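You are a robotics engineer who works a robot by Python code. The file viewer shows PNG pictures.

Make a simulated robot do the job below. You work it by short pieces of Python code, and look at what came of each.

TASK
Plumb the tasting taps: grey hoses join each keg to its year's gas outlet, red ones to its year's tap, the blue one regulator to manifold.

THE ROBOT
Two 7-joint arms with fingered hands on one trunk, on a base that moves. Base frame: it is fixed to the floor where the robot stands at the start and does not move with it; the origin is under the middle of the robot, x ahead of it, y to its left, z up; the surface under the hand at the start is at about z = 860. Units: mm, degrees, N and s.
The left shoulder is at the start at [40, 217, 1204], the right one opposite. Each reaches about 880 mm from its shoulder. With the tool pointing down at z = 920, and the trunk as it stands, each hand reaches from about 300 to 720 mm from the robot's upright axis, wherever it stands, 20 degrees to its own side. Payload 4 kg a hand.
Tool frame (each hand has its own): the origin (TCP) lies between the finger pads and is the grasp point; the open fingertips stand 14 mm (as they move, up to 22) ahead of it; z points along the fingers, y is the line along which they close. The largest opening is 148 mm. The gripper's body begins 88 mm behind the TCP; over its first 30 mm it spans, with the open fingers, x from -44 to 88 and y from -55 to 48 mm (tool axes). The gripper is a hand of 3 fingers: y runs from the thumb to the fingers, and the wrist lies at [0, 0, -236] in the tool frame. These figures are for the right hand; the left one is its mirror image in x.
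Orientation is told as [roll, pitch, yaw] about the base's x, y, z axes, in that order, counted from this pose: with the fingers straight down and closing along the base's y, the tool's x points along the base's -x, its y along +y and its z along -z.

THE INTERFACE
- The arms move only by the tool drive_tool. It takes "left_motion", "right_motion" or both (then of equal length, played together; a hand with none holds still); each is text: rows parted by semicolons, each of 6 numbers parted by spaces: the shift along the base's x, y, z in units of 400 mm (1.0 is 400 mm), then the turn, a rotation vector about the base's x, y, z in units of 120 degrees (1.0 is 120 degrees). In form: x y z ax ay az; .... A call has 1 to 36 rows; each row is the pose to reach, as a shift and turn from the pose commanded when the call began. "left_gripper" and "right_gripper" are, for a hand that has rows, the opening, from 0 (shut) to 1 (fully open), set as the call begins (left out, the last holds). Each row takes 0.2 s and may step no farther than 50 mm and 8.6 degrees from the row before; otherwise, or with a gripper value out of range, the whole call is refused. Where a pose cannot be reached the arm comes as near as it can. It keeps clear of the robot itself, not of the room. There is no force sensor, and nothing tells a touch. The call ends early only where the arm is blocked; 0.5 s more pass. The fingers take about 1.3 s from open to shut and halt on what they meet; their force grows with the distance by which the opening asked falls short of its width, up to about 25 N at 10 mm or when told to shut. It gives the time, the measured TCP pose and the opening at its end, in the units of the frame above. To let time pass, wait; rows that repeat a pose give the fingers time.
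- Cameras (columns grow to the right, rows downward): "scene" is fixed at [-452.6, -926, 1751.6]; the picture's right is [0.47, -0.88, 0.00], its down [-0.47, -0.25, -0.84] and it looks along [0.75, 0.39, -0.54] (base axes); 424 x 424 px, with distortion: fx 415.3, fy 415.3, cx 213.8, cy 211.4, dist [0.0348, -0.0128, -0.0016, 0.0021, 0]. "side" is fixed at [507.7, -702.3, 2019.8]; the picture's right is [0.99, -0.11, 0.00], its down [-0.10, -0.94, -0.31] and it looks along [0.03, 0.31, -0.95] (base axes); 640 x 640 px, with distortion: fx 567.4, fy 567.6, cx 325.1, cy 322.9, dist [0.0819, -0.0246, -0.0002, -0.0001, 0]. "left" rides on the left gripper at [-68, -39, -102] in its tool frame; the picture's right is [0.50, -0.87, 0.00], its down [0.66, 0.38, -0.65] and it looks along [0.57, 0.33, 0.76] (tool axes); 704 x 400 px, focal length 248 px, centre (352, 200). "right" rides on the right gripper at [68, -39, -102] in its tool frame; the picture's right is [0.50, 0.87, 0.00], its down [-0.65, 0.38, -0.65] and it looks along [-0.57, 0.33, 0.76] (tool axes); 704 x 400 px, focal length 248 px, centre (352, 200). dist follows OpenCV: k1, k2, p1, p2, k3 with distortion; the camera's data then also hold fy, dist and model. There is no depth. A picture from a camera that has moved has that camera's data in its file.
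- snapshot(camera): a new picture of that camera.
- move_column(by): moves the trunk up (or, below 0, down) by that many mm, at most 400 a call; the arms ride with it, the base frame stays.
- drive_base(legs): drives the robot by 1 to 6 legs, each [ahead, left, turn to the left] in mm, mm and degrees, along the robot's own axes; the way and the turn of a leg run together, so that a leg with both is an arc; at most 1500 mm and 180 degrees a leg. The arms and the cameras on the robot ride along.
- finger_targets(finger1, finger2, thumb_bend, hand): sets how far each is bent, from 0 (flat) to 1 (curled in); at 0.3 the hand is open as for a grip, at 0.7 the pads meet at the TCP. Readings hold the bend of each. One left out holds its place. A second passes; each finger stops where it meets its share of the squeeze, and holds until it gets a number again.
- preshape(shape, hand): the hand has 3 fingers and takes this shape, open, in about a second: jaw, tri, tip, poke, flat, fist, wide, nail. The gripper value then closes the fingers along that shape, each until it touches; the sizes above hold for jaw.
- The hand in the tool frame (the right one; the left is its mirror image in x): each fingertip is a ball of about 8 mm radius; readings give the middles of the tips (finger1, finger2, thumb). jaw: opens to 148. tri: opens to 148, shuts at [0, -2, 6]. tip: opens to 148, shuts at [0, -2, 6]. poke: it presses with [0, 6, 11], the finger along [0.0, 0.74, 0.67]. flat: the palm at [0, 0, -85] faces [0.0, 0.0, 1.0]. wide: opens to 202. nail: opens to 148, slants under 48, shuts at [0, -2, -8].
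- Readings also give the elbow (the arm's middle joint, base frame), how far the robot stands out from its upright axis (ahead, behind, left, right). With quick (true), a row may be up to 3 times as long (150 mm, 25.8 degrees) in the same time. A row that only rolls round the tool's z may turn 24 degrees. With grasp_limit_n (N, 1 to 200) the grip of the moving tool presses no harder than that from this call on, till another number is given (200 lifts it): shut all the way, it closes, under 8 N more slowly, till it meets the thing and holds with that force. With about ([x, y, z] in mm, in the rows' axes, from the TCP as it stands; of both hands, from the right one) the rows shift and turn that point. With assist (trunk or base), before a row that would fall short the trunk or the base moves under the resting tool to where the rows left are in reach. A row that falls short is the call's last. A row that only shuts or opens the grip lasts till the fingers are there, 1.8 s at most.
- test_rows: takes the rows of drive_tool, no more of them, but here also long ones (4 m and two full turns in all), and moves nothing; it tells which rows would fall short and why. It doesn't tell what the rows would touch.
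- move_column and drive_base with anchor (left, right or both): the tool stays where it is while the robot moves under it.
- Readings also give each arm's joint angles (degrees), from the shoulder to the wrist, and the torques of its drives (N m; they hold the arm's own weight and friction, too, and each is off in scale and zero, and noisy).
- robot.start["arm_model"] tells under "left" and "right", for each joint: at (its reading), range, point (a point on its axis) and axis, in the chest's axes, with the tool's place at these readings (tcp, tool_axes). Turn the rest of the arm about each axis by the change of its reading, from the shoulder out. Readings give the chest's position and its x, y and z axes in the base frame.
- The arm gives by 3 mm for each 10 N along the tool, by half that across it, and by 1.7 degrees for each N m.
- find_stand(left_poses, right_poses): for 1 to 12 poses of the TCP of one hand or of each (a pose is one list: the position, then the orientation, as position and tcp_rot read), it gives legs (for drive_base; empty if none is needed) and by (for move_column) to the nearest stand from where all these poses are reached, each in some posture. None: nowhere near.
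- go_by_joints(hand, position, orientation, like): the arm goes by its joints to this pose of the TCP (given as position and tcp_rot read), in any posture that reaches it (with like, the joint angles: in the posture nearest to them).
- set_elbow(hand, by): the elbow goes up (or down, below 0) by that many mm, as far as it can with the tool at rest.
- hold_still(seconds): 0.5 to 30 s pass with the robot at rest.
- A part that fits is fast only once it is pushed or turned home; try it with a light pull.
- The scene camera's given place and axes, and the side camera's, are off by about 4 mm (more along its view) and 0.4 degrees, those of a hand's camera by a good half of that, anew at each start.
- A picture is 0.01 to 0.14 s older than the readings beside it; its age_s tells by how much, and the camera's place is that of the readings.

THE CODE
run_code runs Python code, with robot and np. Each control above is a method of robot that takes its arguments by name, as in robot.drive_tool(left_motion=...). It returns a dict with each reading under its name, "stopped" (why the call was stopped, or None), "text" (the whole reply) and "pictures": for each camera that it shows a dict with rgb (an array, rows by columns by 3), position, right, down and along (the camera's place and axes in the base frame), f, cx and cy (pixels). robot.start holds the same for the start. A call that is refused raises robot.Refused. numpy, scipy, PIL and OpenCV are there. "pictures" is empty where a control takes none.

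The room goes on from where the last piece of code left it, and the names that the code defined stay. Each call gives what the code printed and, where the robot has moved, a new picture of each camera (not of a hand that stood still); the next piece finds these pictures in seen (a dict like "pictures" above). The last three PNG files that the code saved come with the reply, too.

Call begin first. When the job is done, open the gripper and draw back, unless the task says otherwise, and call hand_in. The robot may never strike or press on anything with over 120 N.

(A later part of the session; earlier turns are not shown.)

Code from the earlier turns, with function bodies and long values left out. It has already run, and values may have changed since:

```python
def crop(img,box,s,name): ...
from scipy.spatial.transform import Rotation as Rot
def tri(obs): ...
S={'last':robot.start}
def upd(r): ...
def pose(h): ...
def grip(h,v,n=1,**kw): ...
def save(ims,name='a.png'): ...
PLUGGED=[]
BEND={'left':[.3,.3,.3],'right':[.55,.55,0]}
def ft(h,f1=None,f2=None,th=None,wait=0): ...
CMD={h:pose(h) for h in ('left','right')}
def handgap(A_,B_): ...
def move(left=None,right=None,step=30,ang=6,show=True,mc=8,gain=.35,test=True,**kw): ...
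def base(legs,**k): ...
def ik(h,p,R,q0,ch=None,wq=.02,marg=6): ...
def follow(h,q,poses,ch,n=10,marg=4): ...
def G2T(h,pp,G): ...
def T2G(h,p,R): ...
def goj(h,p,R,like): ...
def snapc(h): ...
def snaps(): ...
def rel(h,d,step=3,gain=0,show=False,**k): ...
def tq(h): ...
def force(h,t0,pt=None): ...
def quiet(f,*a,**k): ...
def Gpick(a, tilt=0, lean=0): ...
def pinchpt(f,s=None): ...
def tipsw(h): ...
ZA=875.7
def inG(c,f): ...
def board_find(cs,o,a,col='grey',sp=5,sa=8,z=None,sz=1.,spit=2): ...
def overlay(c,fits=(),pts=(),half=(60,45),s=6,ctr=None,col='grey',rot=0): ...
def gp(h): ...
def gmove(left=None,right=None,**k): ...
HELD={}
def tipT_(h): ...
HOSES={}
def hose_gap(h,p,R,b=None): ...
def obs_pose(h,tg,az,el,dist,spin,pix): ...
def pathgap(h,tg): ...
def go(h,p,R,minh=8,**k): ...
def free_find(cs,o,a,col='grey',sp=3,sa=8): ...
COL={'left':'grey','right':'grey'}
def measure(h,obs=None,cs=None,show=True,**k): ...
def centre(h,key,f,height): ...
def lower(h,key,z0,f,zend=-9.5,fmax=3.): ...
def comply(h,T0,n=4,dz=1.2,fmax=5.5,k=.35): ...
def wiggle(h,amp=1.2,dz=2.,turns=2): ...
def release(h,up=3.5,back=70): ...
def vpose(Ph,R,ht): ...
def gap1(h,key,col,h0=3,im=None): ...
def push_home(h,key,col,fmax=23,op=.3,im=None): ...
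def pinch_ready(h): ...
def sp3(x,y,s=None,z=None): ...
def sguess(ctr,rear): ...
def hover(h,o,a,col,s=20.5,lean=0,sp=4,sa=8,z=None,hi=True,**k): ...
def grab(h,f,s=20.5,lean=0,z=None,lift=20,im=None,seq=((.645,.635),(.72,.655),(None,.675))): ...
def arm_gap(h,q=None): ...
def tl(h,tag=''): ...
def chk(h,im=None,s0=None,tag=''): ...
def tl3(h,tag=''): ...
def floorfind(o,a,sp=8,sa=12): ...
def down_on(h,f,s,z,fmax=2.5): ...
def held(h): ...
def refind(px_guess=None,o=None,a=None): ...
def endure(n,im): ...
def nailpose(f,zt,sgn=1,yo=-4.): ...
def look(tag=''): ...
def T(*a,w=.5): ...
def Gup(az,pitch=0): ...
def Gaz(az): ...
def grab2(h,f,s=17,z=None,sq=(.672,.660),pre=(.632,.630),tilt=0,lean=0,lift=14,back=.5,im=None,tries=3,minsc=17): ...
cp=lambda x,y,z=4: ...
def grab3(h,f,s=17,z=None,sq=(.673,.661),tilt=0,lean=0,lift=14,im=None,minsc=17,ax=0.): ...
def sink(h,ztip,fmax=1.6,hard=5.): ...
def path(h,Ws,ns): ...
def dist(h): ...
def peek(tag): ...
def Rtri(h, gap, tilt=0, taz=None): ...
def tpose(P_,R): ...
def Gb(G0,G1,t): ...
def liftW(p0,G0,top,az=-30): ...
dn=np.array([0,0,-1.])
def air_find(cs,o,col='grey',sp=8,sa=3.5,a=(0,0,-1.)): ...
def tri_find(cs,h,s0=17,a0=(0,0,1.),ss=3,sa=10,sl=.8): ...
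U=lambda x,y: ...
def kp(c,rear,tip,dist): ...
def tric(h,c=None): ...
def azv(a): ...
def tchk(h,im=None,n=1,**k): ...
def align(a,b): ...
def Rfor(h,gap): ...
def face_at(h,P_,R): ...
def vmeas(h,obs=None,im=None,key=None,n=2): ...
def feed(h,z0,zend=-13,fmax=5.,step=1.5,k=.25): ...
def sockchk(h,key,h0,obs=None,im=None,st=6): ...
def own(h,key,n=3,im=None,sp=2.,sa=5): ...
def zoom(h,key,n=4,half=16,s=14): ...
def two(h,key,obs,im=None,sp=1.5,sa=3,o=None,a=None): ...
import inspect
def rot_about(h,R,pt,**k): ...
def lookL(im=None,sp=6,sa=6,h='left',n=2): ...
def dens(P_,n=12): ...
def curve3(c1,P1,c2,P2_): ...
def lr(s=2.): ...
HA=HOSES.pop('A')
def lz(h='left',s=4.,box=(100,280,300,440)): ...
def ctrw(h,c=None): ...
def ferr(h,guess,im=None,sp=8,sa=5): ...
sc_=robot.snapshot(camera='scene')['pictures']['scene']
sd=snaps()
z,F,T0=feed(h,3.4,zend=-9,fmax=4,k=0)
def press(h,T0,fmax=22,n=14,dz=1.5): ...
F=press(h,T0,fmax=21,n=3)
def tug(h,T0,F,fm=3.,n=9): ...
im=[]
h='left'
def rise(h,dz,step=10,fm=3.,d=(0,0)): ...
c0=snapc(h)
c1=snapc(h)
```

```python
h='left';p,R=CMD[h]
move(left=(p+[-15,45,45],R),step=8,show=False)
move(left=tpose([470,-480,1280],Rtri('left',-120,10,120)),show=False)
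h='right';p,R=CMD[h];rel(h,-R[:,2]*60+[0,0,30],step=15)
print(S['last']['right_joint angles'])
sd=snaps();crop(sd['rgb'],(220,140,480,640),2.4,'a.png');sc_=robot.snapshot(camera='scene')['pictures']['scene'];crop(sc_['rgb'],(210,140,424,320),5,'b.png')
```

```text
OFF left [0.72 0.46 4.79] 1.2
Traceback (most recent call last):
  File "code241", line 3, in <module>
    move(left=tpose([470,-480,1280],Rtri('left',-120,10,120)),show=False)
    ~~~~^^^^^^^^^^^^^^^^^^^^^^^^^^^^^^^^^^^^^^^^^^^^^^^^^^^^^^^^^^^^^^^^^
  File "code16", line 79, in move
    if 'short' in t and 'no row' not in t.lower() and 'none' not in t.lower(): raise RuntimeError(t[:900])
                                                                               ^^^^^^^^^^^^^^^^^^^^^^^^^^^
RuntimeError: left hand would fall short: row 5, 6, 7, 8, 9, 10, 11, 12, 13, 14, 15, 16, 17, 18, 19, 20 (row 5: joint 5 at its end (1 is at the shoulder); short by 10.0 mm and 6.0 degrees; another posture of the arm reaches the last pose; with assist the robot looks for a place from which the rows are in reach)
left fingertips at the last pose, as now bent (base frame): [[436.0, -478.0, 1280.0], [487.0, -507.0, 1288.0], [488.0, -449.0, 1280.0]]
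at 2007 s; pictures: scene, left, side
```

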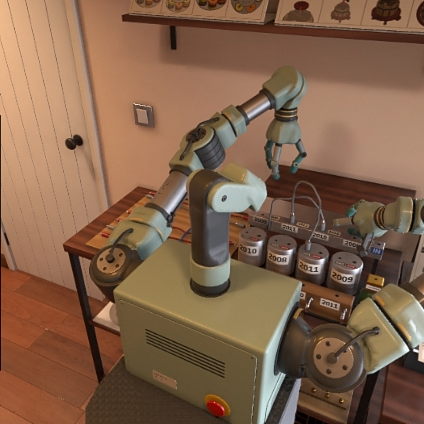

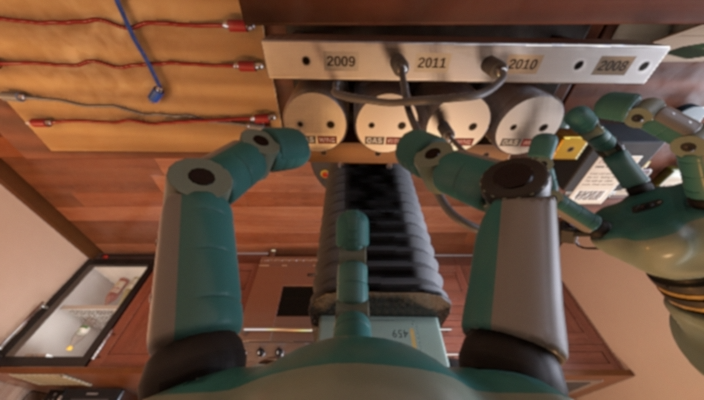

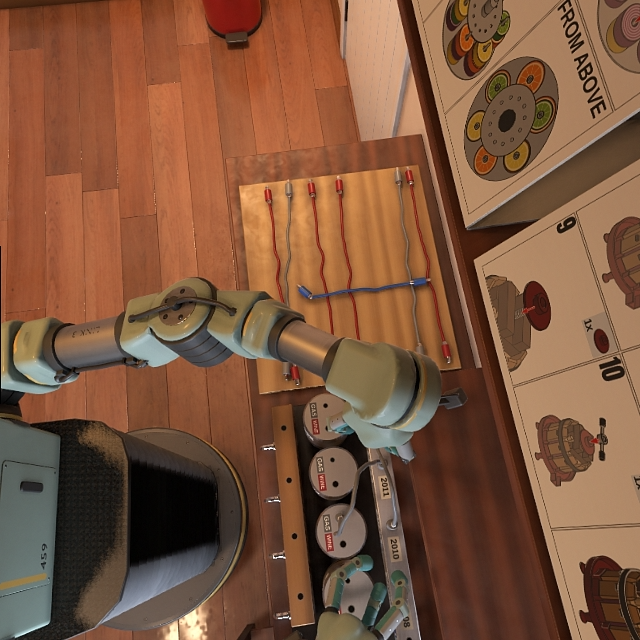

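```python
HOSES['A']=HA;HOSES['B']=dens([(528,-712,1042),(535,-712,1110),(552,-690,1180),(580,-660,1195),(602,-638,1140),(607,-635,1068)],5)
h='right';p,R=CMD[h];rel(h,-R[:,2]*50+[0,0,60],step=15)
p,R=CMD['left'];move(left=(p+[0,40,20],R),show=False)
base([[-150,0,0]])
print(pose('left')[0],pose('right')[0])
QL=[100,35,-95,100,135,-105,60];QR=[100,35,-95,100,135,-105,60]
for h,sg in (('left',1),('right',-1)):
    b=S['last']['robot x, y, heading'];R=Rtri(h,-30*sg,30);p=np.array([b[0]+450,b[1]+sg*200,1130])
    for q7 in (0,100,-100):
        q,e=ik(h,p,R,QL[:6]+[q7]);print(h,np.round(q),round(e,1))
```

```text
base [-159.8, -672.9, 0.5] None
[ 439.7 -550.5 1234.2] [ 401.2 -830.7 1191.3]
left [116.  57. -91. 129. 119. -89.  70.] 0.0
left [ 103.   57.  -75.  129.  122. -100.   75.] 0.0
left [ 128.   56. -107.  129.  118.  -79.   65.] 0.0
right [116.  59. -91. 129. 120. -90.  70.] 0.0
right [ 104.   58.  -75.  129.  123. -100.   75.] 0.0
right [ 128.   58. -106.  129.  118.  -80.   66.] 0.0
at 2012 s; pictures: scene, right, left, side
```

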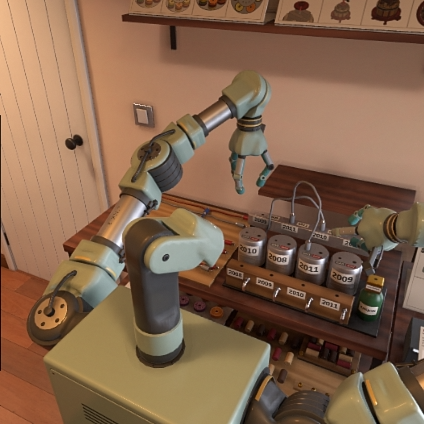

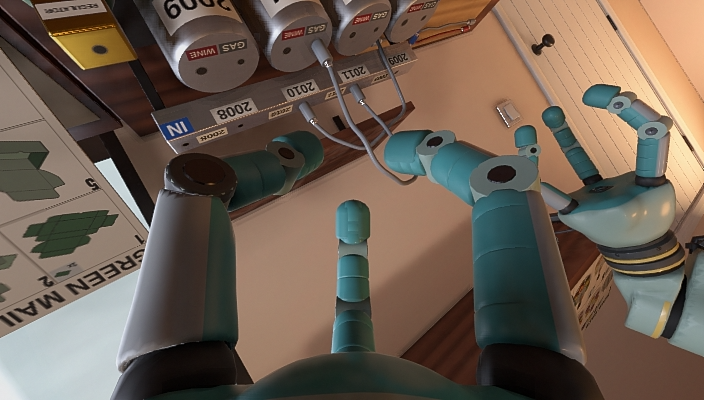

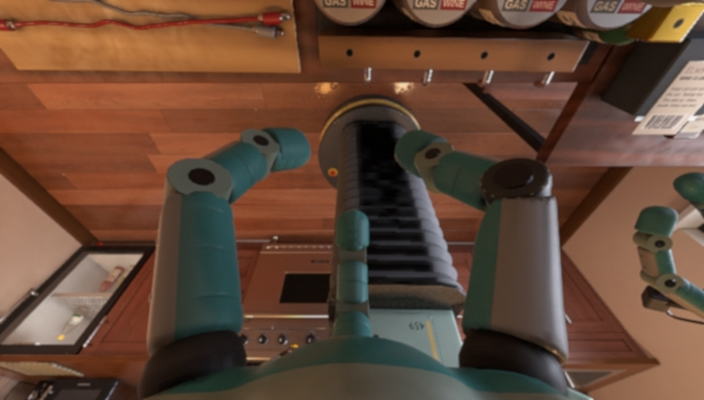

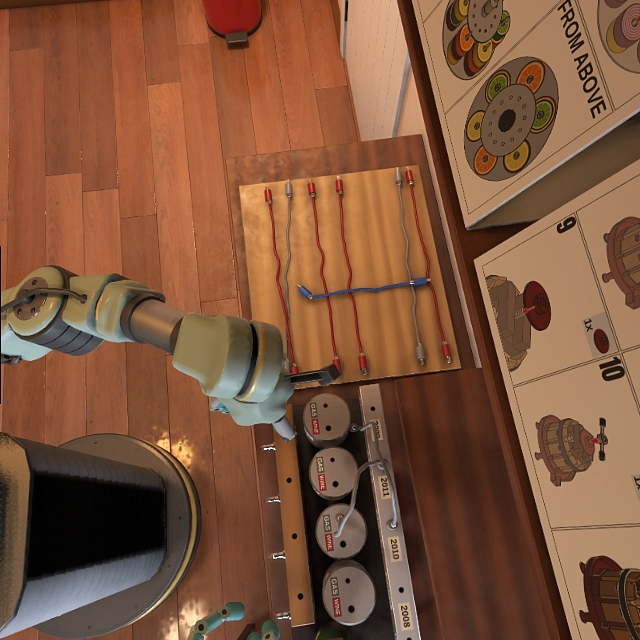

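```python
QS=[104,50,-80,120,125,-100,70]
def home(h,x=480,y=200,z=1170):
    sg=1 if h=='left' else -1;b=S['last']['robot x, y, heading'];return goj(h,[b[0]+x,b[1]+sg*y,z],Rtri(h,-30*sg,30),QS)
home('left');home('right')
b=S['last']['robot x, y, heading'];base([[0,-143-b[1],-b[2]],[50-b[0],0,0]])
print(S['last']['left_joint angles'],S['last']['right_joint angles'],S['last']['chest position'])
```

```text
plan [ 109.   53.  -78.  119.  127. -102.   70.] 0.0
left [ 321.2 -473.9 1170.4] [  30.1   -0.2 -120.1] gap 52.7 q [ 110   54  -79  120  127 -100   69] elb [  99 -178 1282]
plan [ 109.   55.  -77.  119.  127. -102.   69.] 0.0
right [ 319.4 -874.  1170. ] [ 30.   -0.2 -60.1] gap 35.7 q [ 111   55  -79  120  127 -101   70] elb [  101 -1167  1282]
base [49.9, -149.6, -0.0] None
[110.4, 53.8, -79.0, 119.7, 126.9, -100.5, 69.5] [110.8, 55.1, -79.2, 120.3, 127.1, -101.0, 70.1] [51.0, -146.4, 1193.6]
at 2027 s; pictures: scene, right, left, side
```

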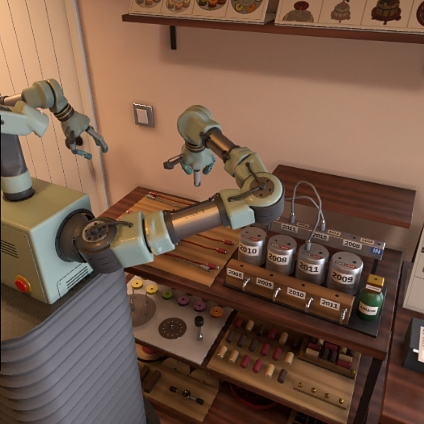

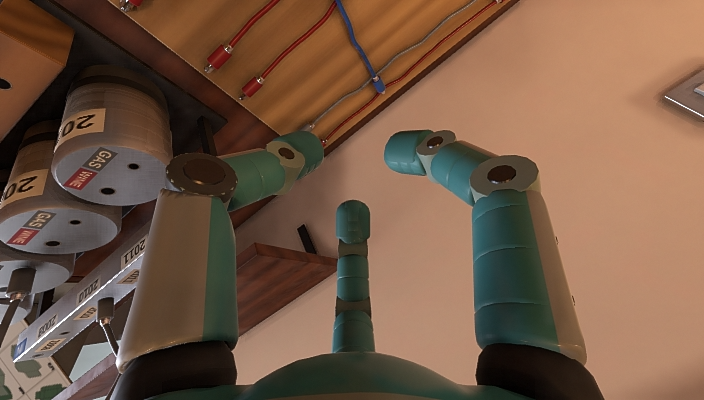

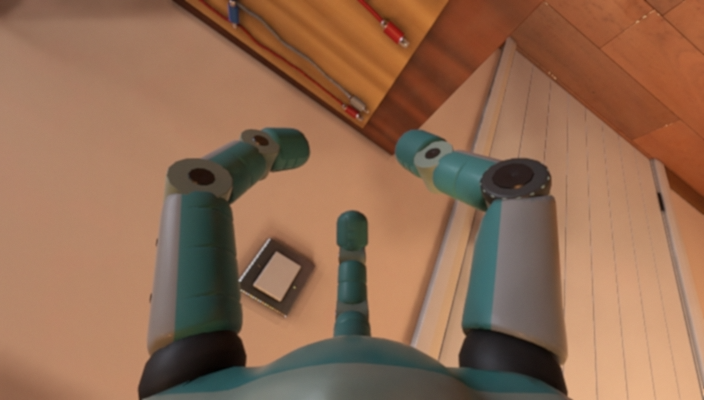

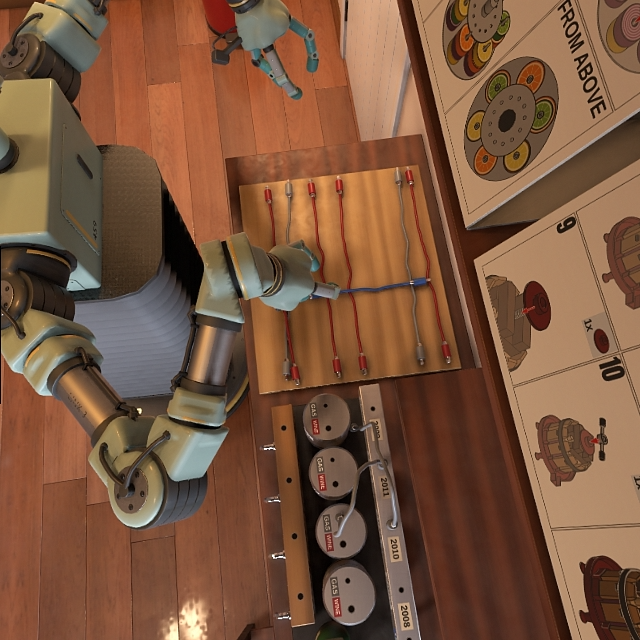

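```python
S['side']=sd
o,a=sguess((254,455),(275,473));print(o,a,azv(a) if False else np.degrees(np.arctan2(a[1],a[0])))
q0=S['last']['left_joint angles']
for az in (-30,-10,10):
    G0=Gpick(a);p0=np.r_[pinchpt(dict(o=o,a=a),18)[:2],878];top=np.array([640,-230,1215.])
    W=[(np.r_[p0[:2],1000],G0),(p0,G0)];q,e=follow('left',q0,[G2T('left',*w) for w in W],None)
    G1=Gup(az);LW=[([p0[0]*.7+top[0]*.3,p0[1]*.7+top[1]*.3,1000],Gb(G0,G1,.4)),([p0[0]*.3+top[0]*.7,p0[1]*.3+top[1]*.7,1110],Gb(G0,G1,.8)),(top-[0,0,50],G1),(top,G1)]
    q2,e2=follow('left',q,[G2T('left',*w) for w in LW],None);print(az,round(e,1),np.round(q),round(e2,1),np.round(q2))
    BEND['left']=[.4,.68,.68];BEND['right']=[.52]*3
    for gap in (30,60):
        T=tpose(top-[0,0,240],Rtri('right',gap,30));print('   right',gap,follow('right',S['last']['right_joint angles'],[T],None),round(handgap(G2T('left',top,G1),T)))
```

```text
[ 499.87 -236.68  875.7 ] [-0.67  0.74  0.  ] 131.84477829709232
-30 0.0 [  91.   -6. -107.   76.  121.  -88.  119.] 0.0 [ 133.   -0. -141.  118.   22.  -80.   56.]
   right 30 (array([ 83.82,  33.34, -82.92, 102.4 ,  91.08, -84.6 ,  65.4 ]), np.float64(0.006082589628922737)) 8
   right 60 (array([ 78.81,  34.36, -73.93,  91.9 , 107.3 , -82.83,  18.97]), np.float64(0.01222920731256753)) 27
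-10 0.0 [  91.   -6. -107.   76.  121.  -88.  119.] 2.0 [ 114.    2. -114.  114.   53. -112.   35.]
   right 30 (array([ 83.82,  33.34, -82.92, 102.4 ,  91.08, -84.6 ,  65.4 ]), np.float64(0.006082589628922737)) -25
   right 60 (array([ 78.81,  34.36, -73.93,  91.9 , 107.3 , -82.83,  18.97]), np.float64(0.01222920731256753)) 15
10 0.0 [  91.   -6. -107.   76.  121.  -88.  119.] 23.4 [ 106.   -8. -104.   99.   79. -146.   48.]
   right 30 (array([ 83.82,  33.34, -82.92, 102.4 ,  91.08, -84.6 ,  65.4 ]), np.float64(0.006082589628922737)) -60
   right 60 (array([ 78.81,  34.36, -73.93,  91.9 , 107.3 , -82.83,  18.97]), np.float64(0.01222920731256753)) -7
at 2027 s; pictures: none, as the robot has not moved
```

```python
grip('right',.5);BEND['right']=[.51]*3
go('right',*tpose([620,-400,1090],Rtri('right',65,32)))
h='left';pinch_ready(h)
c,f=hover(h,o,a,'blue',s=18);save(overlay(c,[f],half=(90,70),s=5,col='blue'));print(inG(c,f))
```

```text
left hover [ 499.73 -239.27  875.61] [-0.7   0.72 -0.  ] 30.7
(array([ 2.43, 18.34, 29.7 ]), array([0.05, 1.  , 0.01]))
at 2041 s; pictures: scene, right, left, side, a.png
```

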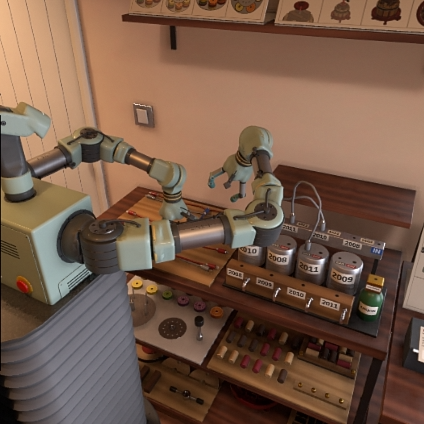

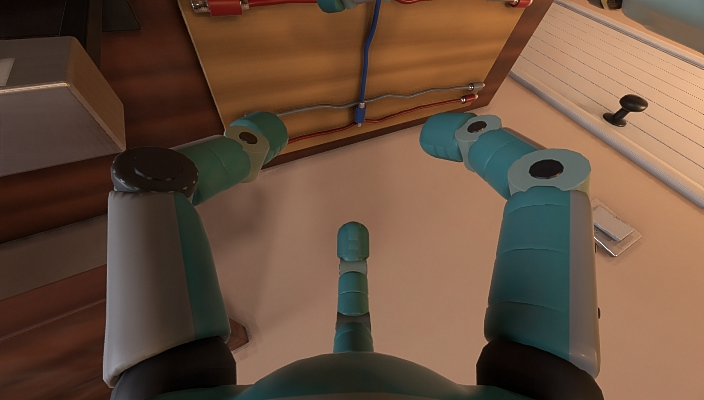

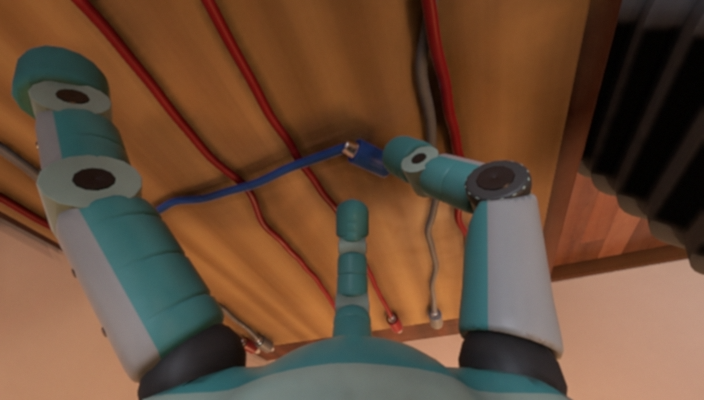

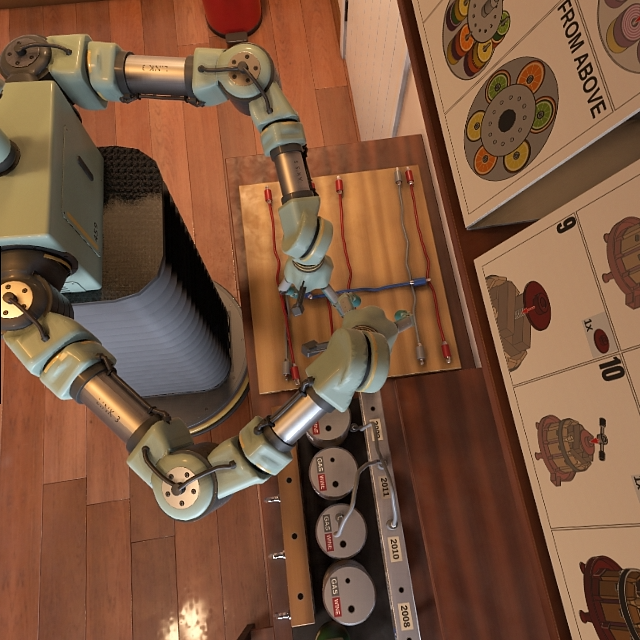

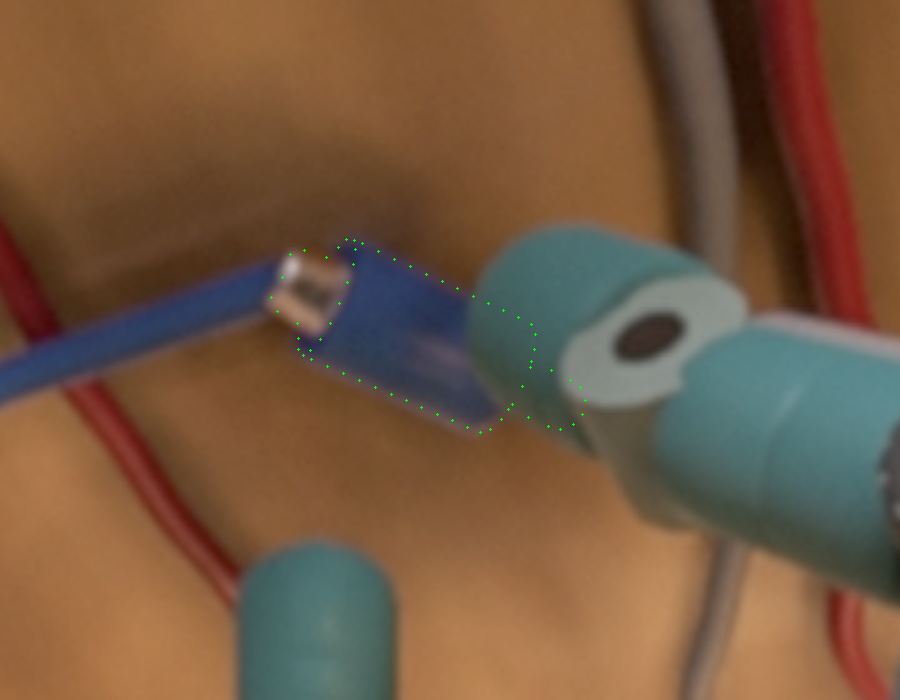

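```python
def lift2(h,top,az,slow=14):
    p0,G0=gp(h);G1=Gup(az);top=np.array(top,float);H_=top[2]-p0[2]
    W=[(np.r_[p0[:2]*.75+top[:2]*.25,p0[2]+.33*H_],Gb(G0,G1,.4)),(np.r_[p0[:2]*.3+top[:2]*.7,p0[2]+.6*H_],Gb(G0,G1,.8)),(top-[0,0,85],G1)]
    ang=np.degrees(Rot.from_matrix(G1@G0.T).magnitude());n1=int(np.ceil(ang*.4/8))
    path(h,W,[max(n1,7),max(n1,7),max(int(np.ceil(ang*.2/8)),5)]);path(h,[(top-[0,0,25],G1),(top,G1)],[slow,6])
def ferr2(h,guess,cs=(),im=None,sp=8,sa=4):
    c=snapc(h);f=air_find(list(cs)+[c],np.array(guess)+[0,0,-33.7],COL[h],sp=sp,sa=sa);t2=f['o']-f['a']*33.7
    print('  top',t2.round(1),'tool',(c['tR'].T@(t2-c['tp'])).round(1),'a',f['a'].round(2),'sc %.0f'%f['sc'],'t',S['last']['t'])
    if im is not None: im.append(overlay(c,[f],pts=[ctrw(h,c)],half=(70,70),s=3,col=COL[h]))
    return t2,f,c
def hvec(az): return np.array([np.cos(np.radians(az)),np.sin(np.radians(az)),0])
im=[];h='left'
g=grab3(h,f,18,sq=(.68,.666),im=im)
TOP=np.array([650,-230,1205.]);lift2(h,TOP,-30);ft(h,.4,None,None);tl(h,' up')
COL['right']='blue';tg=TOP-[0,0,245];Rr=Rtri('right',65,32)
move(right=tpose(tg-hvec(65)*55+[0,0,8],Rr),step=20,show=False,mc=3)
c=snapc('right');im.append(overlay(c,pts=[tg],half=(150,140),s=2,ctr=(352,180)));save(im)
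```

```text
left low [-1.68 18.54 14.21] [-0.05  1.    0.04] 36.4
  sink 12 [877.8 877.8] [-1.5  1.4  5.3] [0.9 0.5 5.2]
 shut 2052.4 [0.62, 0.67] [[-18.3, 1.0, 1.2], [11.8, -3.1, 0.3]] dist 30.3 wz [880.3 880.8]
 lift left 2053.9 s 14.7 off 1.0 pit 4 yaw -3 sc 24 [[-16.6, -1.9, 4.8], [12.0, -2.3, 0.9]] d 28.9
 up 2064.5 [0.63, 0.68] [[-14.3, -5.6, 6.1], [12.0, -2.3, 0.9]] dist 27.0 wz [1199.8 1202.9]
at 2067 s; pictures: scene, right, left, side, a.png
```

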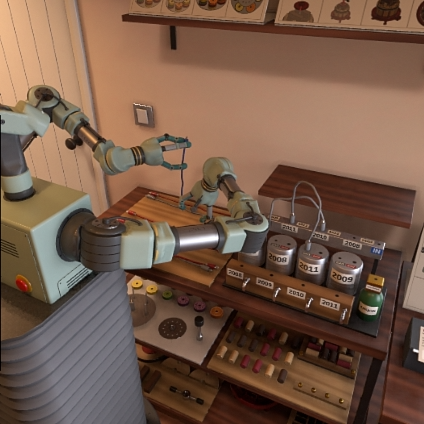

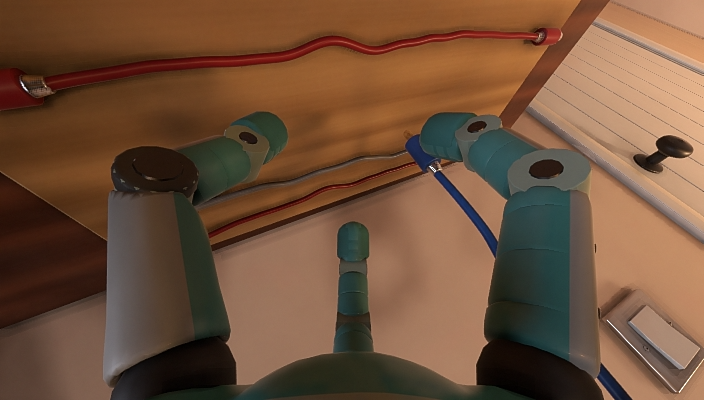

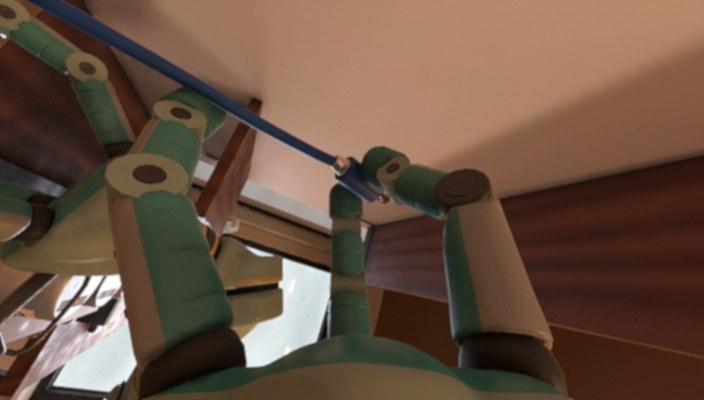

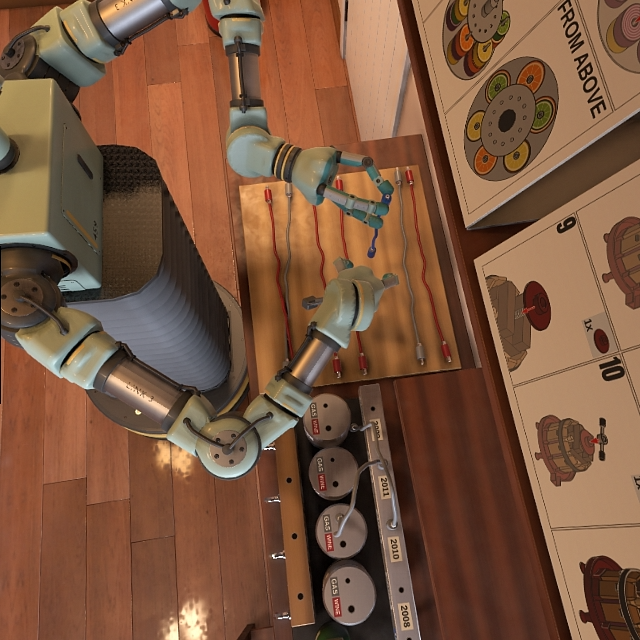

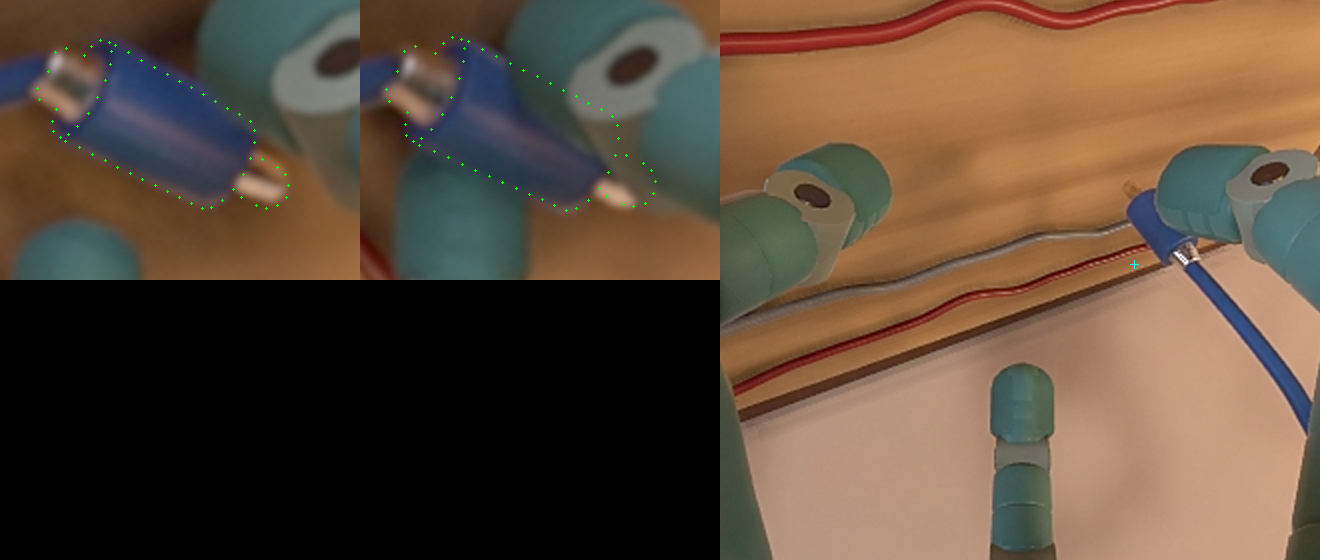

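```python
h='right';im=[]
sd=snaps();c=snapc(h);t0,err=tri([(sd,372,248.5),(c,436,170)]);print(t0,err)
t1,f,c1=ferr2(h,t0,im=im,sp=5)
rel(h,t1+[0,0,4]-hvec(65)*12-ctrw(h),step=12,gain=.3)
t2,f,c2=ferr2(h,t1,im=im,sp=5);tl('left',' ')
save(im)
```

```text
[ 656.09 -201.92  962.31] [0.81 0.81]
  top [ 663.5 -198.9  960.3] tool [ 2.4 72.2 60. ] a [-0.07 -0.01 -1.  ] sc 31 t 2066.9
  top [ 660.6 -206.9  961.7] tool [-1.6  0.9 11.1] a [-0.04  0.   -1.  ] sc 37 t 2069.7
  2069.7 [0.63, 0.68] [[-14.3, -5.6, 6.1], [12.0, -2.3, 0.9]] dist 27.0 wz [1200.3 1203.4]
at 2070 s; pictures: scene, right, side, a.png
```

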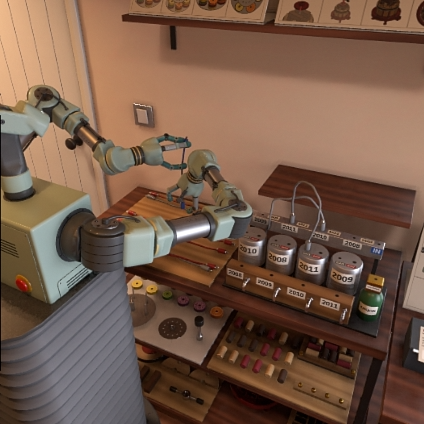

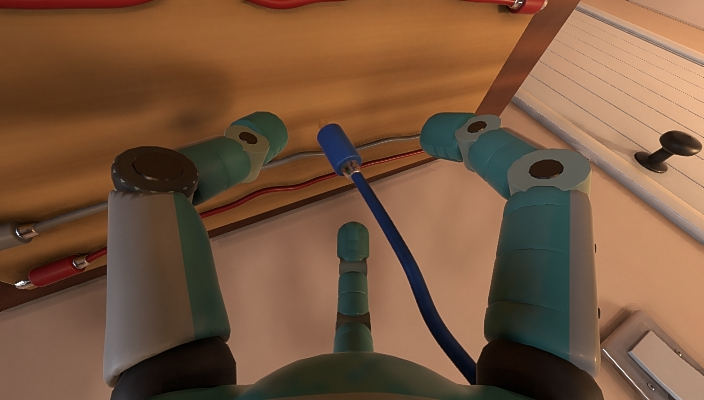

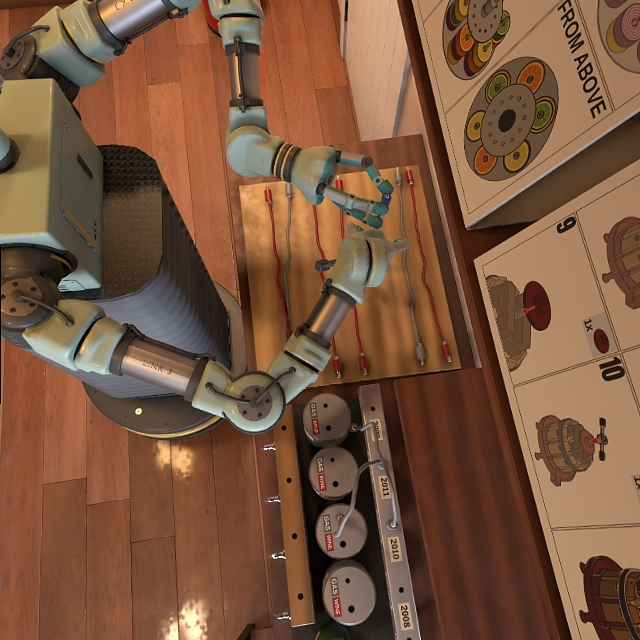

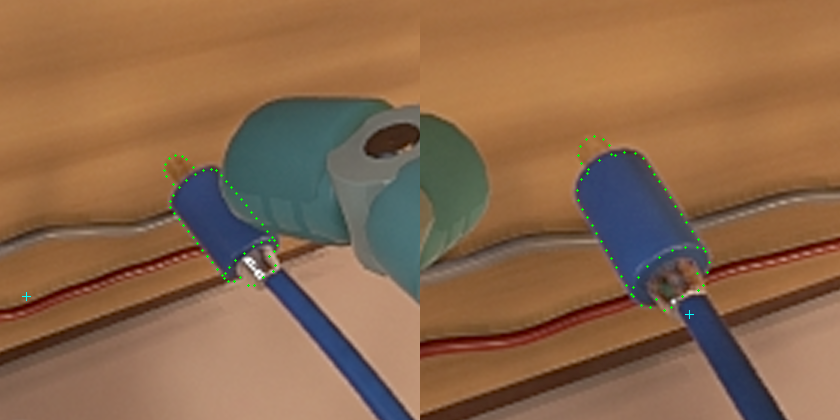

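```python
def settle(h,t,n=3,im=None):
    T=[]
    for i in range(n):
        if i: upd(robot.hold_still(seconds=.5))
        t,f,c=ferr2(h,t,sp=4,im=im if i==n-1 else None);T.append(t)
    T=np.array(T);return T.mean(0),np.ptp(T,axis=0)
def chuck(h,im=None):
    ft(h,.645,.645,.64);
    if im is not None: im.append(lz(h,s=2.6,box=(100,260,290,420)))
    ft(h,.695,.695,.69)
    t=np.array(S['last'][h+'_fingertips']);print('  chuck r',np.hypot(t[:,0],t[:,1]).round(1))
    if im is not None: im.append(lz(h,s=2.6,box=(100,260,290,420)))
im=[];t,sw=settle(h,t2,3);print(t,sw)
if sw[:2].max()<7:
    p,R=CMD[h];d=t-(ctrw(h)+R[:,2]*2+dn*2.5);print(d);quiet(rel,h,d);chuck(h,im)
    save(im)
tl('left',' ')
```

```text
top [ 656.5 -207.5  964.4] tool [1.9 0.4 7.5] a [ 0.01  0.03 -1.  ] sc 38 t 2069.7
  top [ 656.3 -208.9  964.8] tool [ 1.4 -0.5  6.4] a [ 0.    0.04 -1.  ] sc 39 t 2070.4
  top [ 655.5 -208.6  965.1] tool [ 2.3 -0.4  6.2] a [ 0.02  0.04 -1.  ] sc 39 t 2070.9
[ 656.1  -208.32  964.78] [1.02 1.39 0.69]
[-2.6   0.04  3.17]
[[17, 9, 6], [-17, 10, 6], [0, -19, 7]]
  chuck r [12.2 12.2  9.9]
[[11, 4, 7], [-10, 6, 7], [0, -10, 6]]
  2074.3 [0.63, 0.68] [[-15.5, -6.2, 7.1], [12.0, -2.3, 0.9]] dist 28.5 wz [1198.2 1201.9]
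at 2074 s; pictures: scene, right, side, a.png
```

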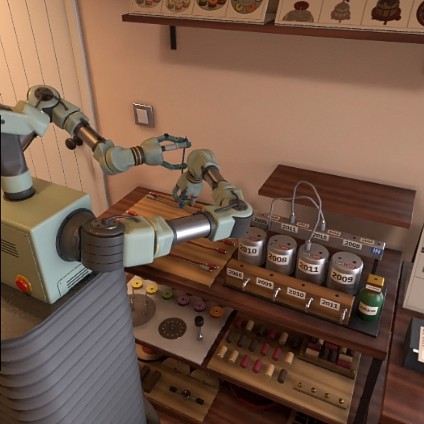

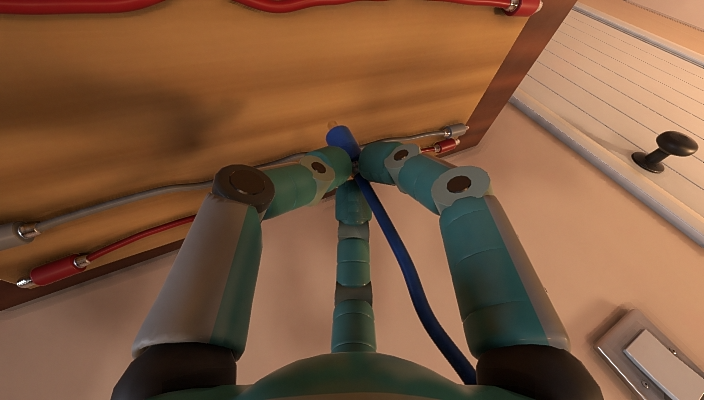

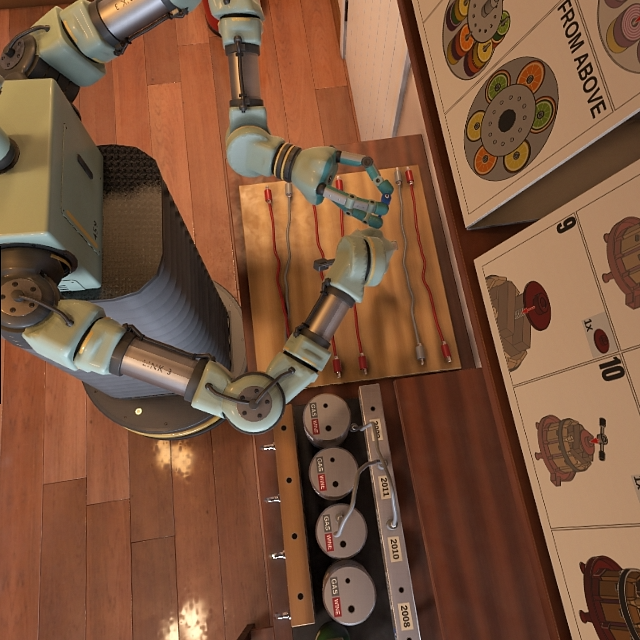

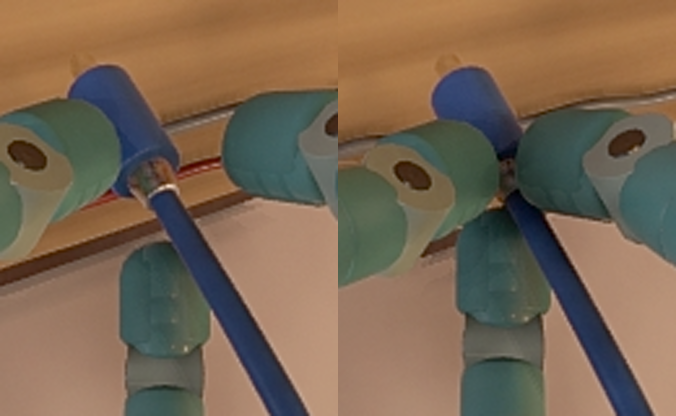

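```python
pL,GL=gp('left');BEND['right']=[.68]*3
move(left=G2T('left',[665,-175,1150],GL),right=tpose([600,-300,1010],Rtri('right',65,22)),step=18,show=False,mc=3)
move(left=G2T('left',[655,-180,1050],GL),right=tpose([590,-315,1130],Rtri('right',65,10)),step=18,show=False,mc=3)
tl('left',' ');im=[lz('right',s=2.6,box=(100,260,290,420))]
ft('left',.3,.45,.45);rel('left',-GL[:,2]*70+[0,20,0],step=15,gain=.3);upd(robot.hold_still(seconds=1));im.append(lz('right',s=2.6,box=(100,260,290,420)));save(im)
```

```text
2079.1 [0.69, 0.68] [[-6.5, -10.7, 4.5], [10.4, -3.3, -0.1]] dist 19.0 wz [1039.1 1046.5]
[[9, 5, 7], [-9, 5, 6], [0, -10, 6]]
[[9, 5, 7], [-9, 5, 6], [0, -10, 6]]
at 2083 s; pictures: scene, right, left, side, a.png
```

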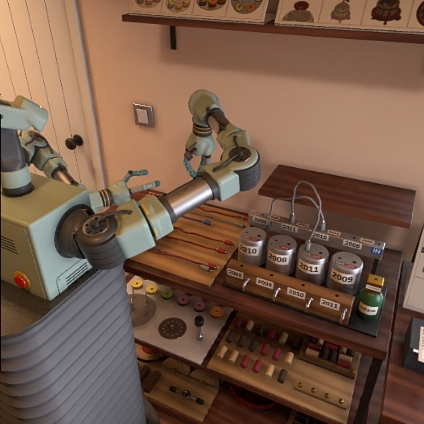

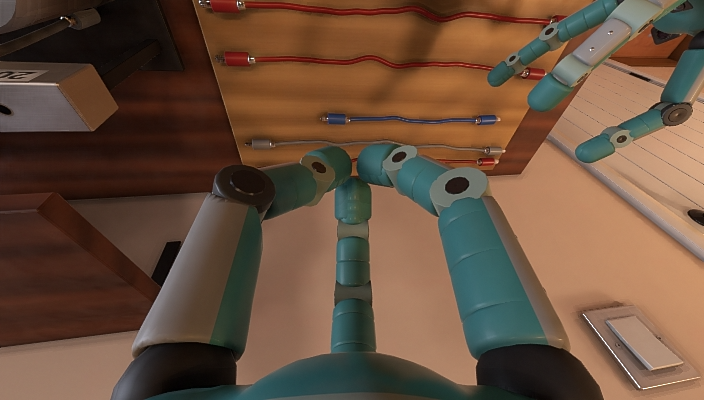

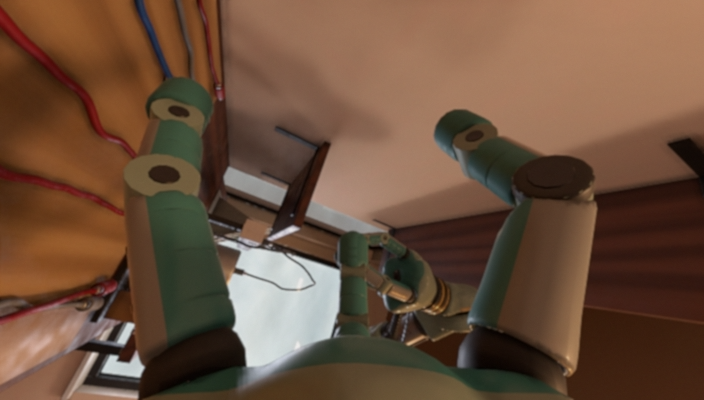

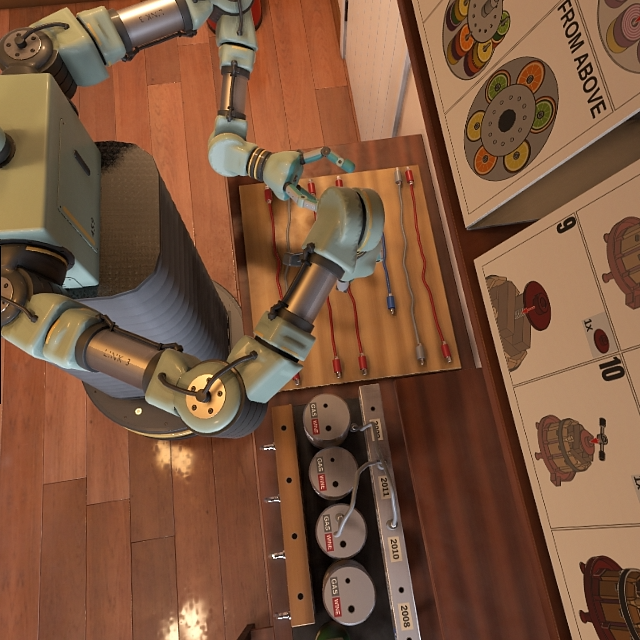

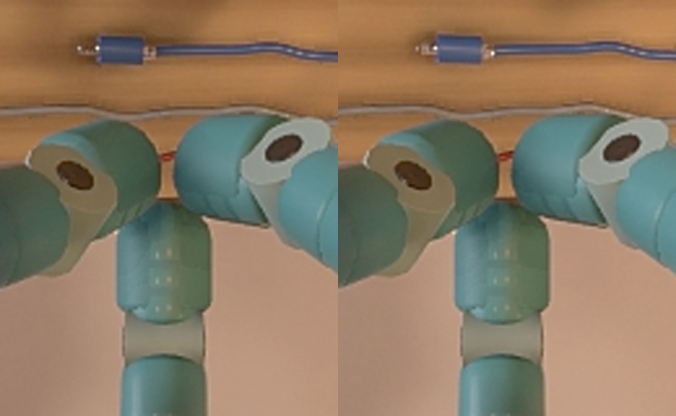

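```python
grip('right',.5);BEND['right']=[.51]*3
go('right',*tpose([600,-400,1090],Rtri('right',65,32)))
h='left';pp,G=gp(h);go(h,*G2T(h,[560,-60,1100],Gaz(90)));pinch_ready(h)
S['side']=snaps();crop(S['side']['rgb'],(220,140,480,400),3,'a.png')
```

```text
at 2096 s; pictures: scene, right, left, side, a.png
```

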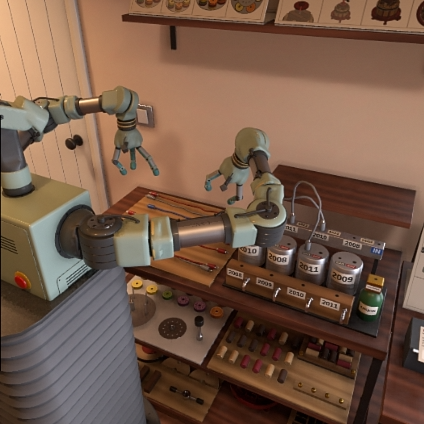

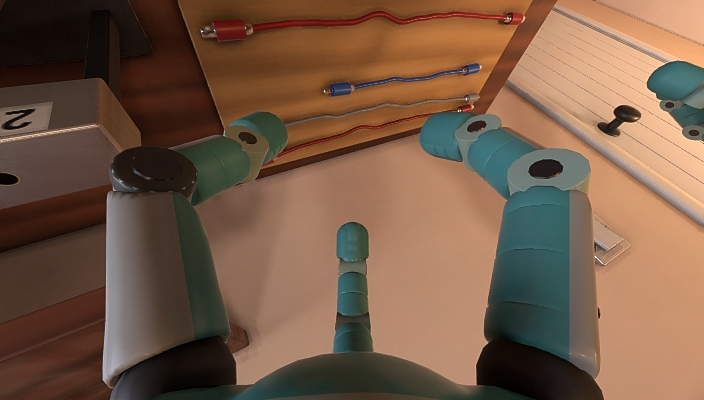

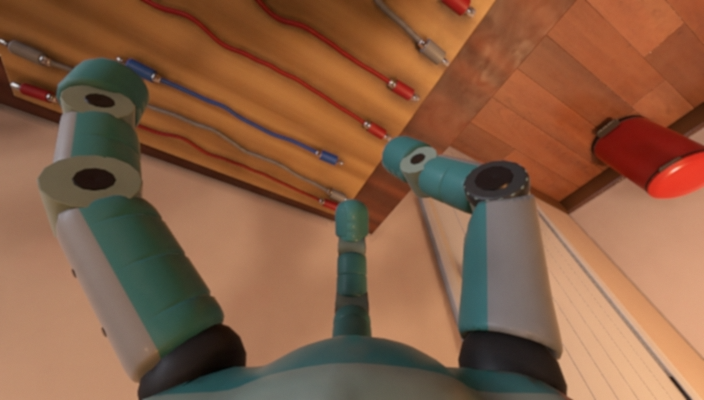

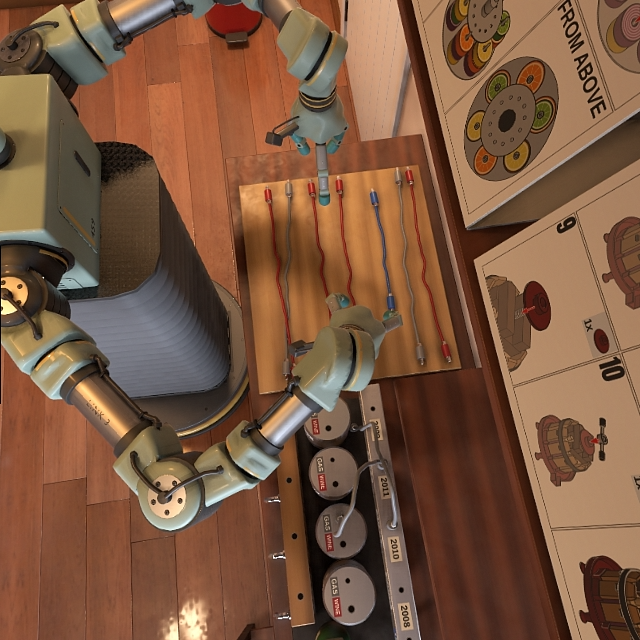

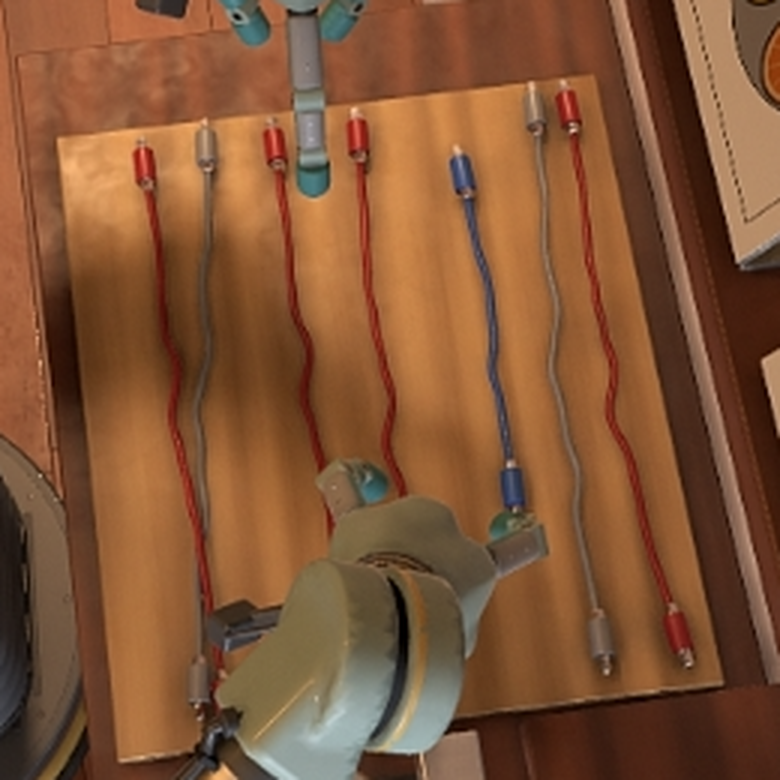

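```python
def sink2(h,zmin=876.5):
    z=tipsw(h)[1:,2].mean();quiet(rel,h,[0,0,-(z-880.5)]);T0=tq(h);zs=[tipsw(h)[1:,2].mean()];Fs=[]
    for i in range(14):
        quiet(rel,h,[0,0,-.6]);z=tipsw(h)[1:,2].mean();F=force(h,T0);zs.append(z);Fs.append(F[2])
        if z<zmin or (z<879.5 and len(zs)>2 and zs[-3]-z<.35 and F[2]>1.) or F[2]>3.5: break
    if F[2]>1.5: quiet(rel,h,[0,0,.6])
    print('  sink',np.round(zs,1),np.round(Fs,1))
def grab4(h,f,s=18,sq=(.675,.663),lean=0,lift=14,im=None,minsc=17):
    col=COL[h];z=ZA
    quiet(gmove,**{h:(np.r_[pinchpt(f,s)[:2],z+14],Gpick(f['a'],0,lean))},mc=None,step=6,ang=4)
    c=snapc(h);f=board_find([c],f['o'],f['a'],col,sp=2,sa=4,z=z);print(h,'low',*inG(c,f),round(f['sc'],1))
    if im is not None: im.append(overlay(c,[f],half=(45,35),s=4,col=col))
    if f['sc']<minsc: raise RuntimeError('plug not seen')
    pp,G=T2G(h,c['tp'],c['tR']);d=pinchpt(f,s)-pp;quiet(rel,h,[d[0],d[1],0]);sink2(h)
    ft(h,None,*sq);tl(h,' shut');quiet(rel,h,[0,0,lift],step=3.5)
    HELD[h]=dict(og=np.array([0,s-1.,0]),ag=np.array([0,1.,0]));return chk(h,im,tag=' lift')
o,a=sguess((462,172),(467,197));print(o,a)
h='left';im=[];c,f=hover(h,o,a,'blue',s=18);im.append(overlay(c,[f],half=(45,35),s=4,col='blue'))
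g=grab4(h,f,im=im)
TOP=np.array([660,-240,1205.]);lift2(h,TOP,-30);ft(h,.4,None,None);tl(h,' up')
COL['right']='blue';tg=TOP+[6,22,-242];Rr=Rtri('right',65,32)
move(right=tpose(tg-hvec(65)*40+[0,0,6],Rr),step=25,show=False,mc=3)
t1,f,c1=ferr2('right',tg,im=im,sp=8);save(im)
```

```text
[687.08 -19.18 875.7 ] [-0.05  1.    0.  ]
left hover [686.56 -26.65 875.56] [-0.07  1.    0.01] 33.2
left low [ 0.92 18.14 13.63] [0. 1. 0.] 33.4
  sink [880.8 880.4 880.4 879.  878.  877.9 878.2] [-0.5  0.4  0.4  0.   0.8  1.3]
 shut 2107.2 [0.64, 0.62] [[-16.0, -0.2, 1.3], [17.7, 0.4, -1.7]] dist 33.8 wz [877.6 880.4]
 lift left 2108.4 s 16.5 off 1.0 pit -3 yaw -4 sc 27 [[-15.1, -2.7, 2.9], [14.0, -1.0, 0.8]] d 29.2
 up 2118.9 [0.65, 0.65] [[-14.1, -7.7, 2.7], [13.9, -1.6, -1.7]] dist 29.0 wz [1195.7 1201.6]
  top [ 681.7 -215.8  966.9] tool [-13.8  41.6  32.9] a [ 0.03  0.01 -1.  ] sc 35 t 2121.9
at 2122 s; pictures: scene, right, left, side, a.png
```

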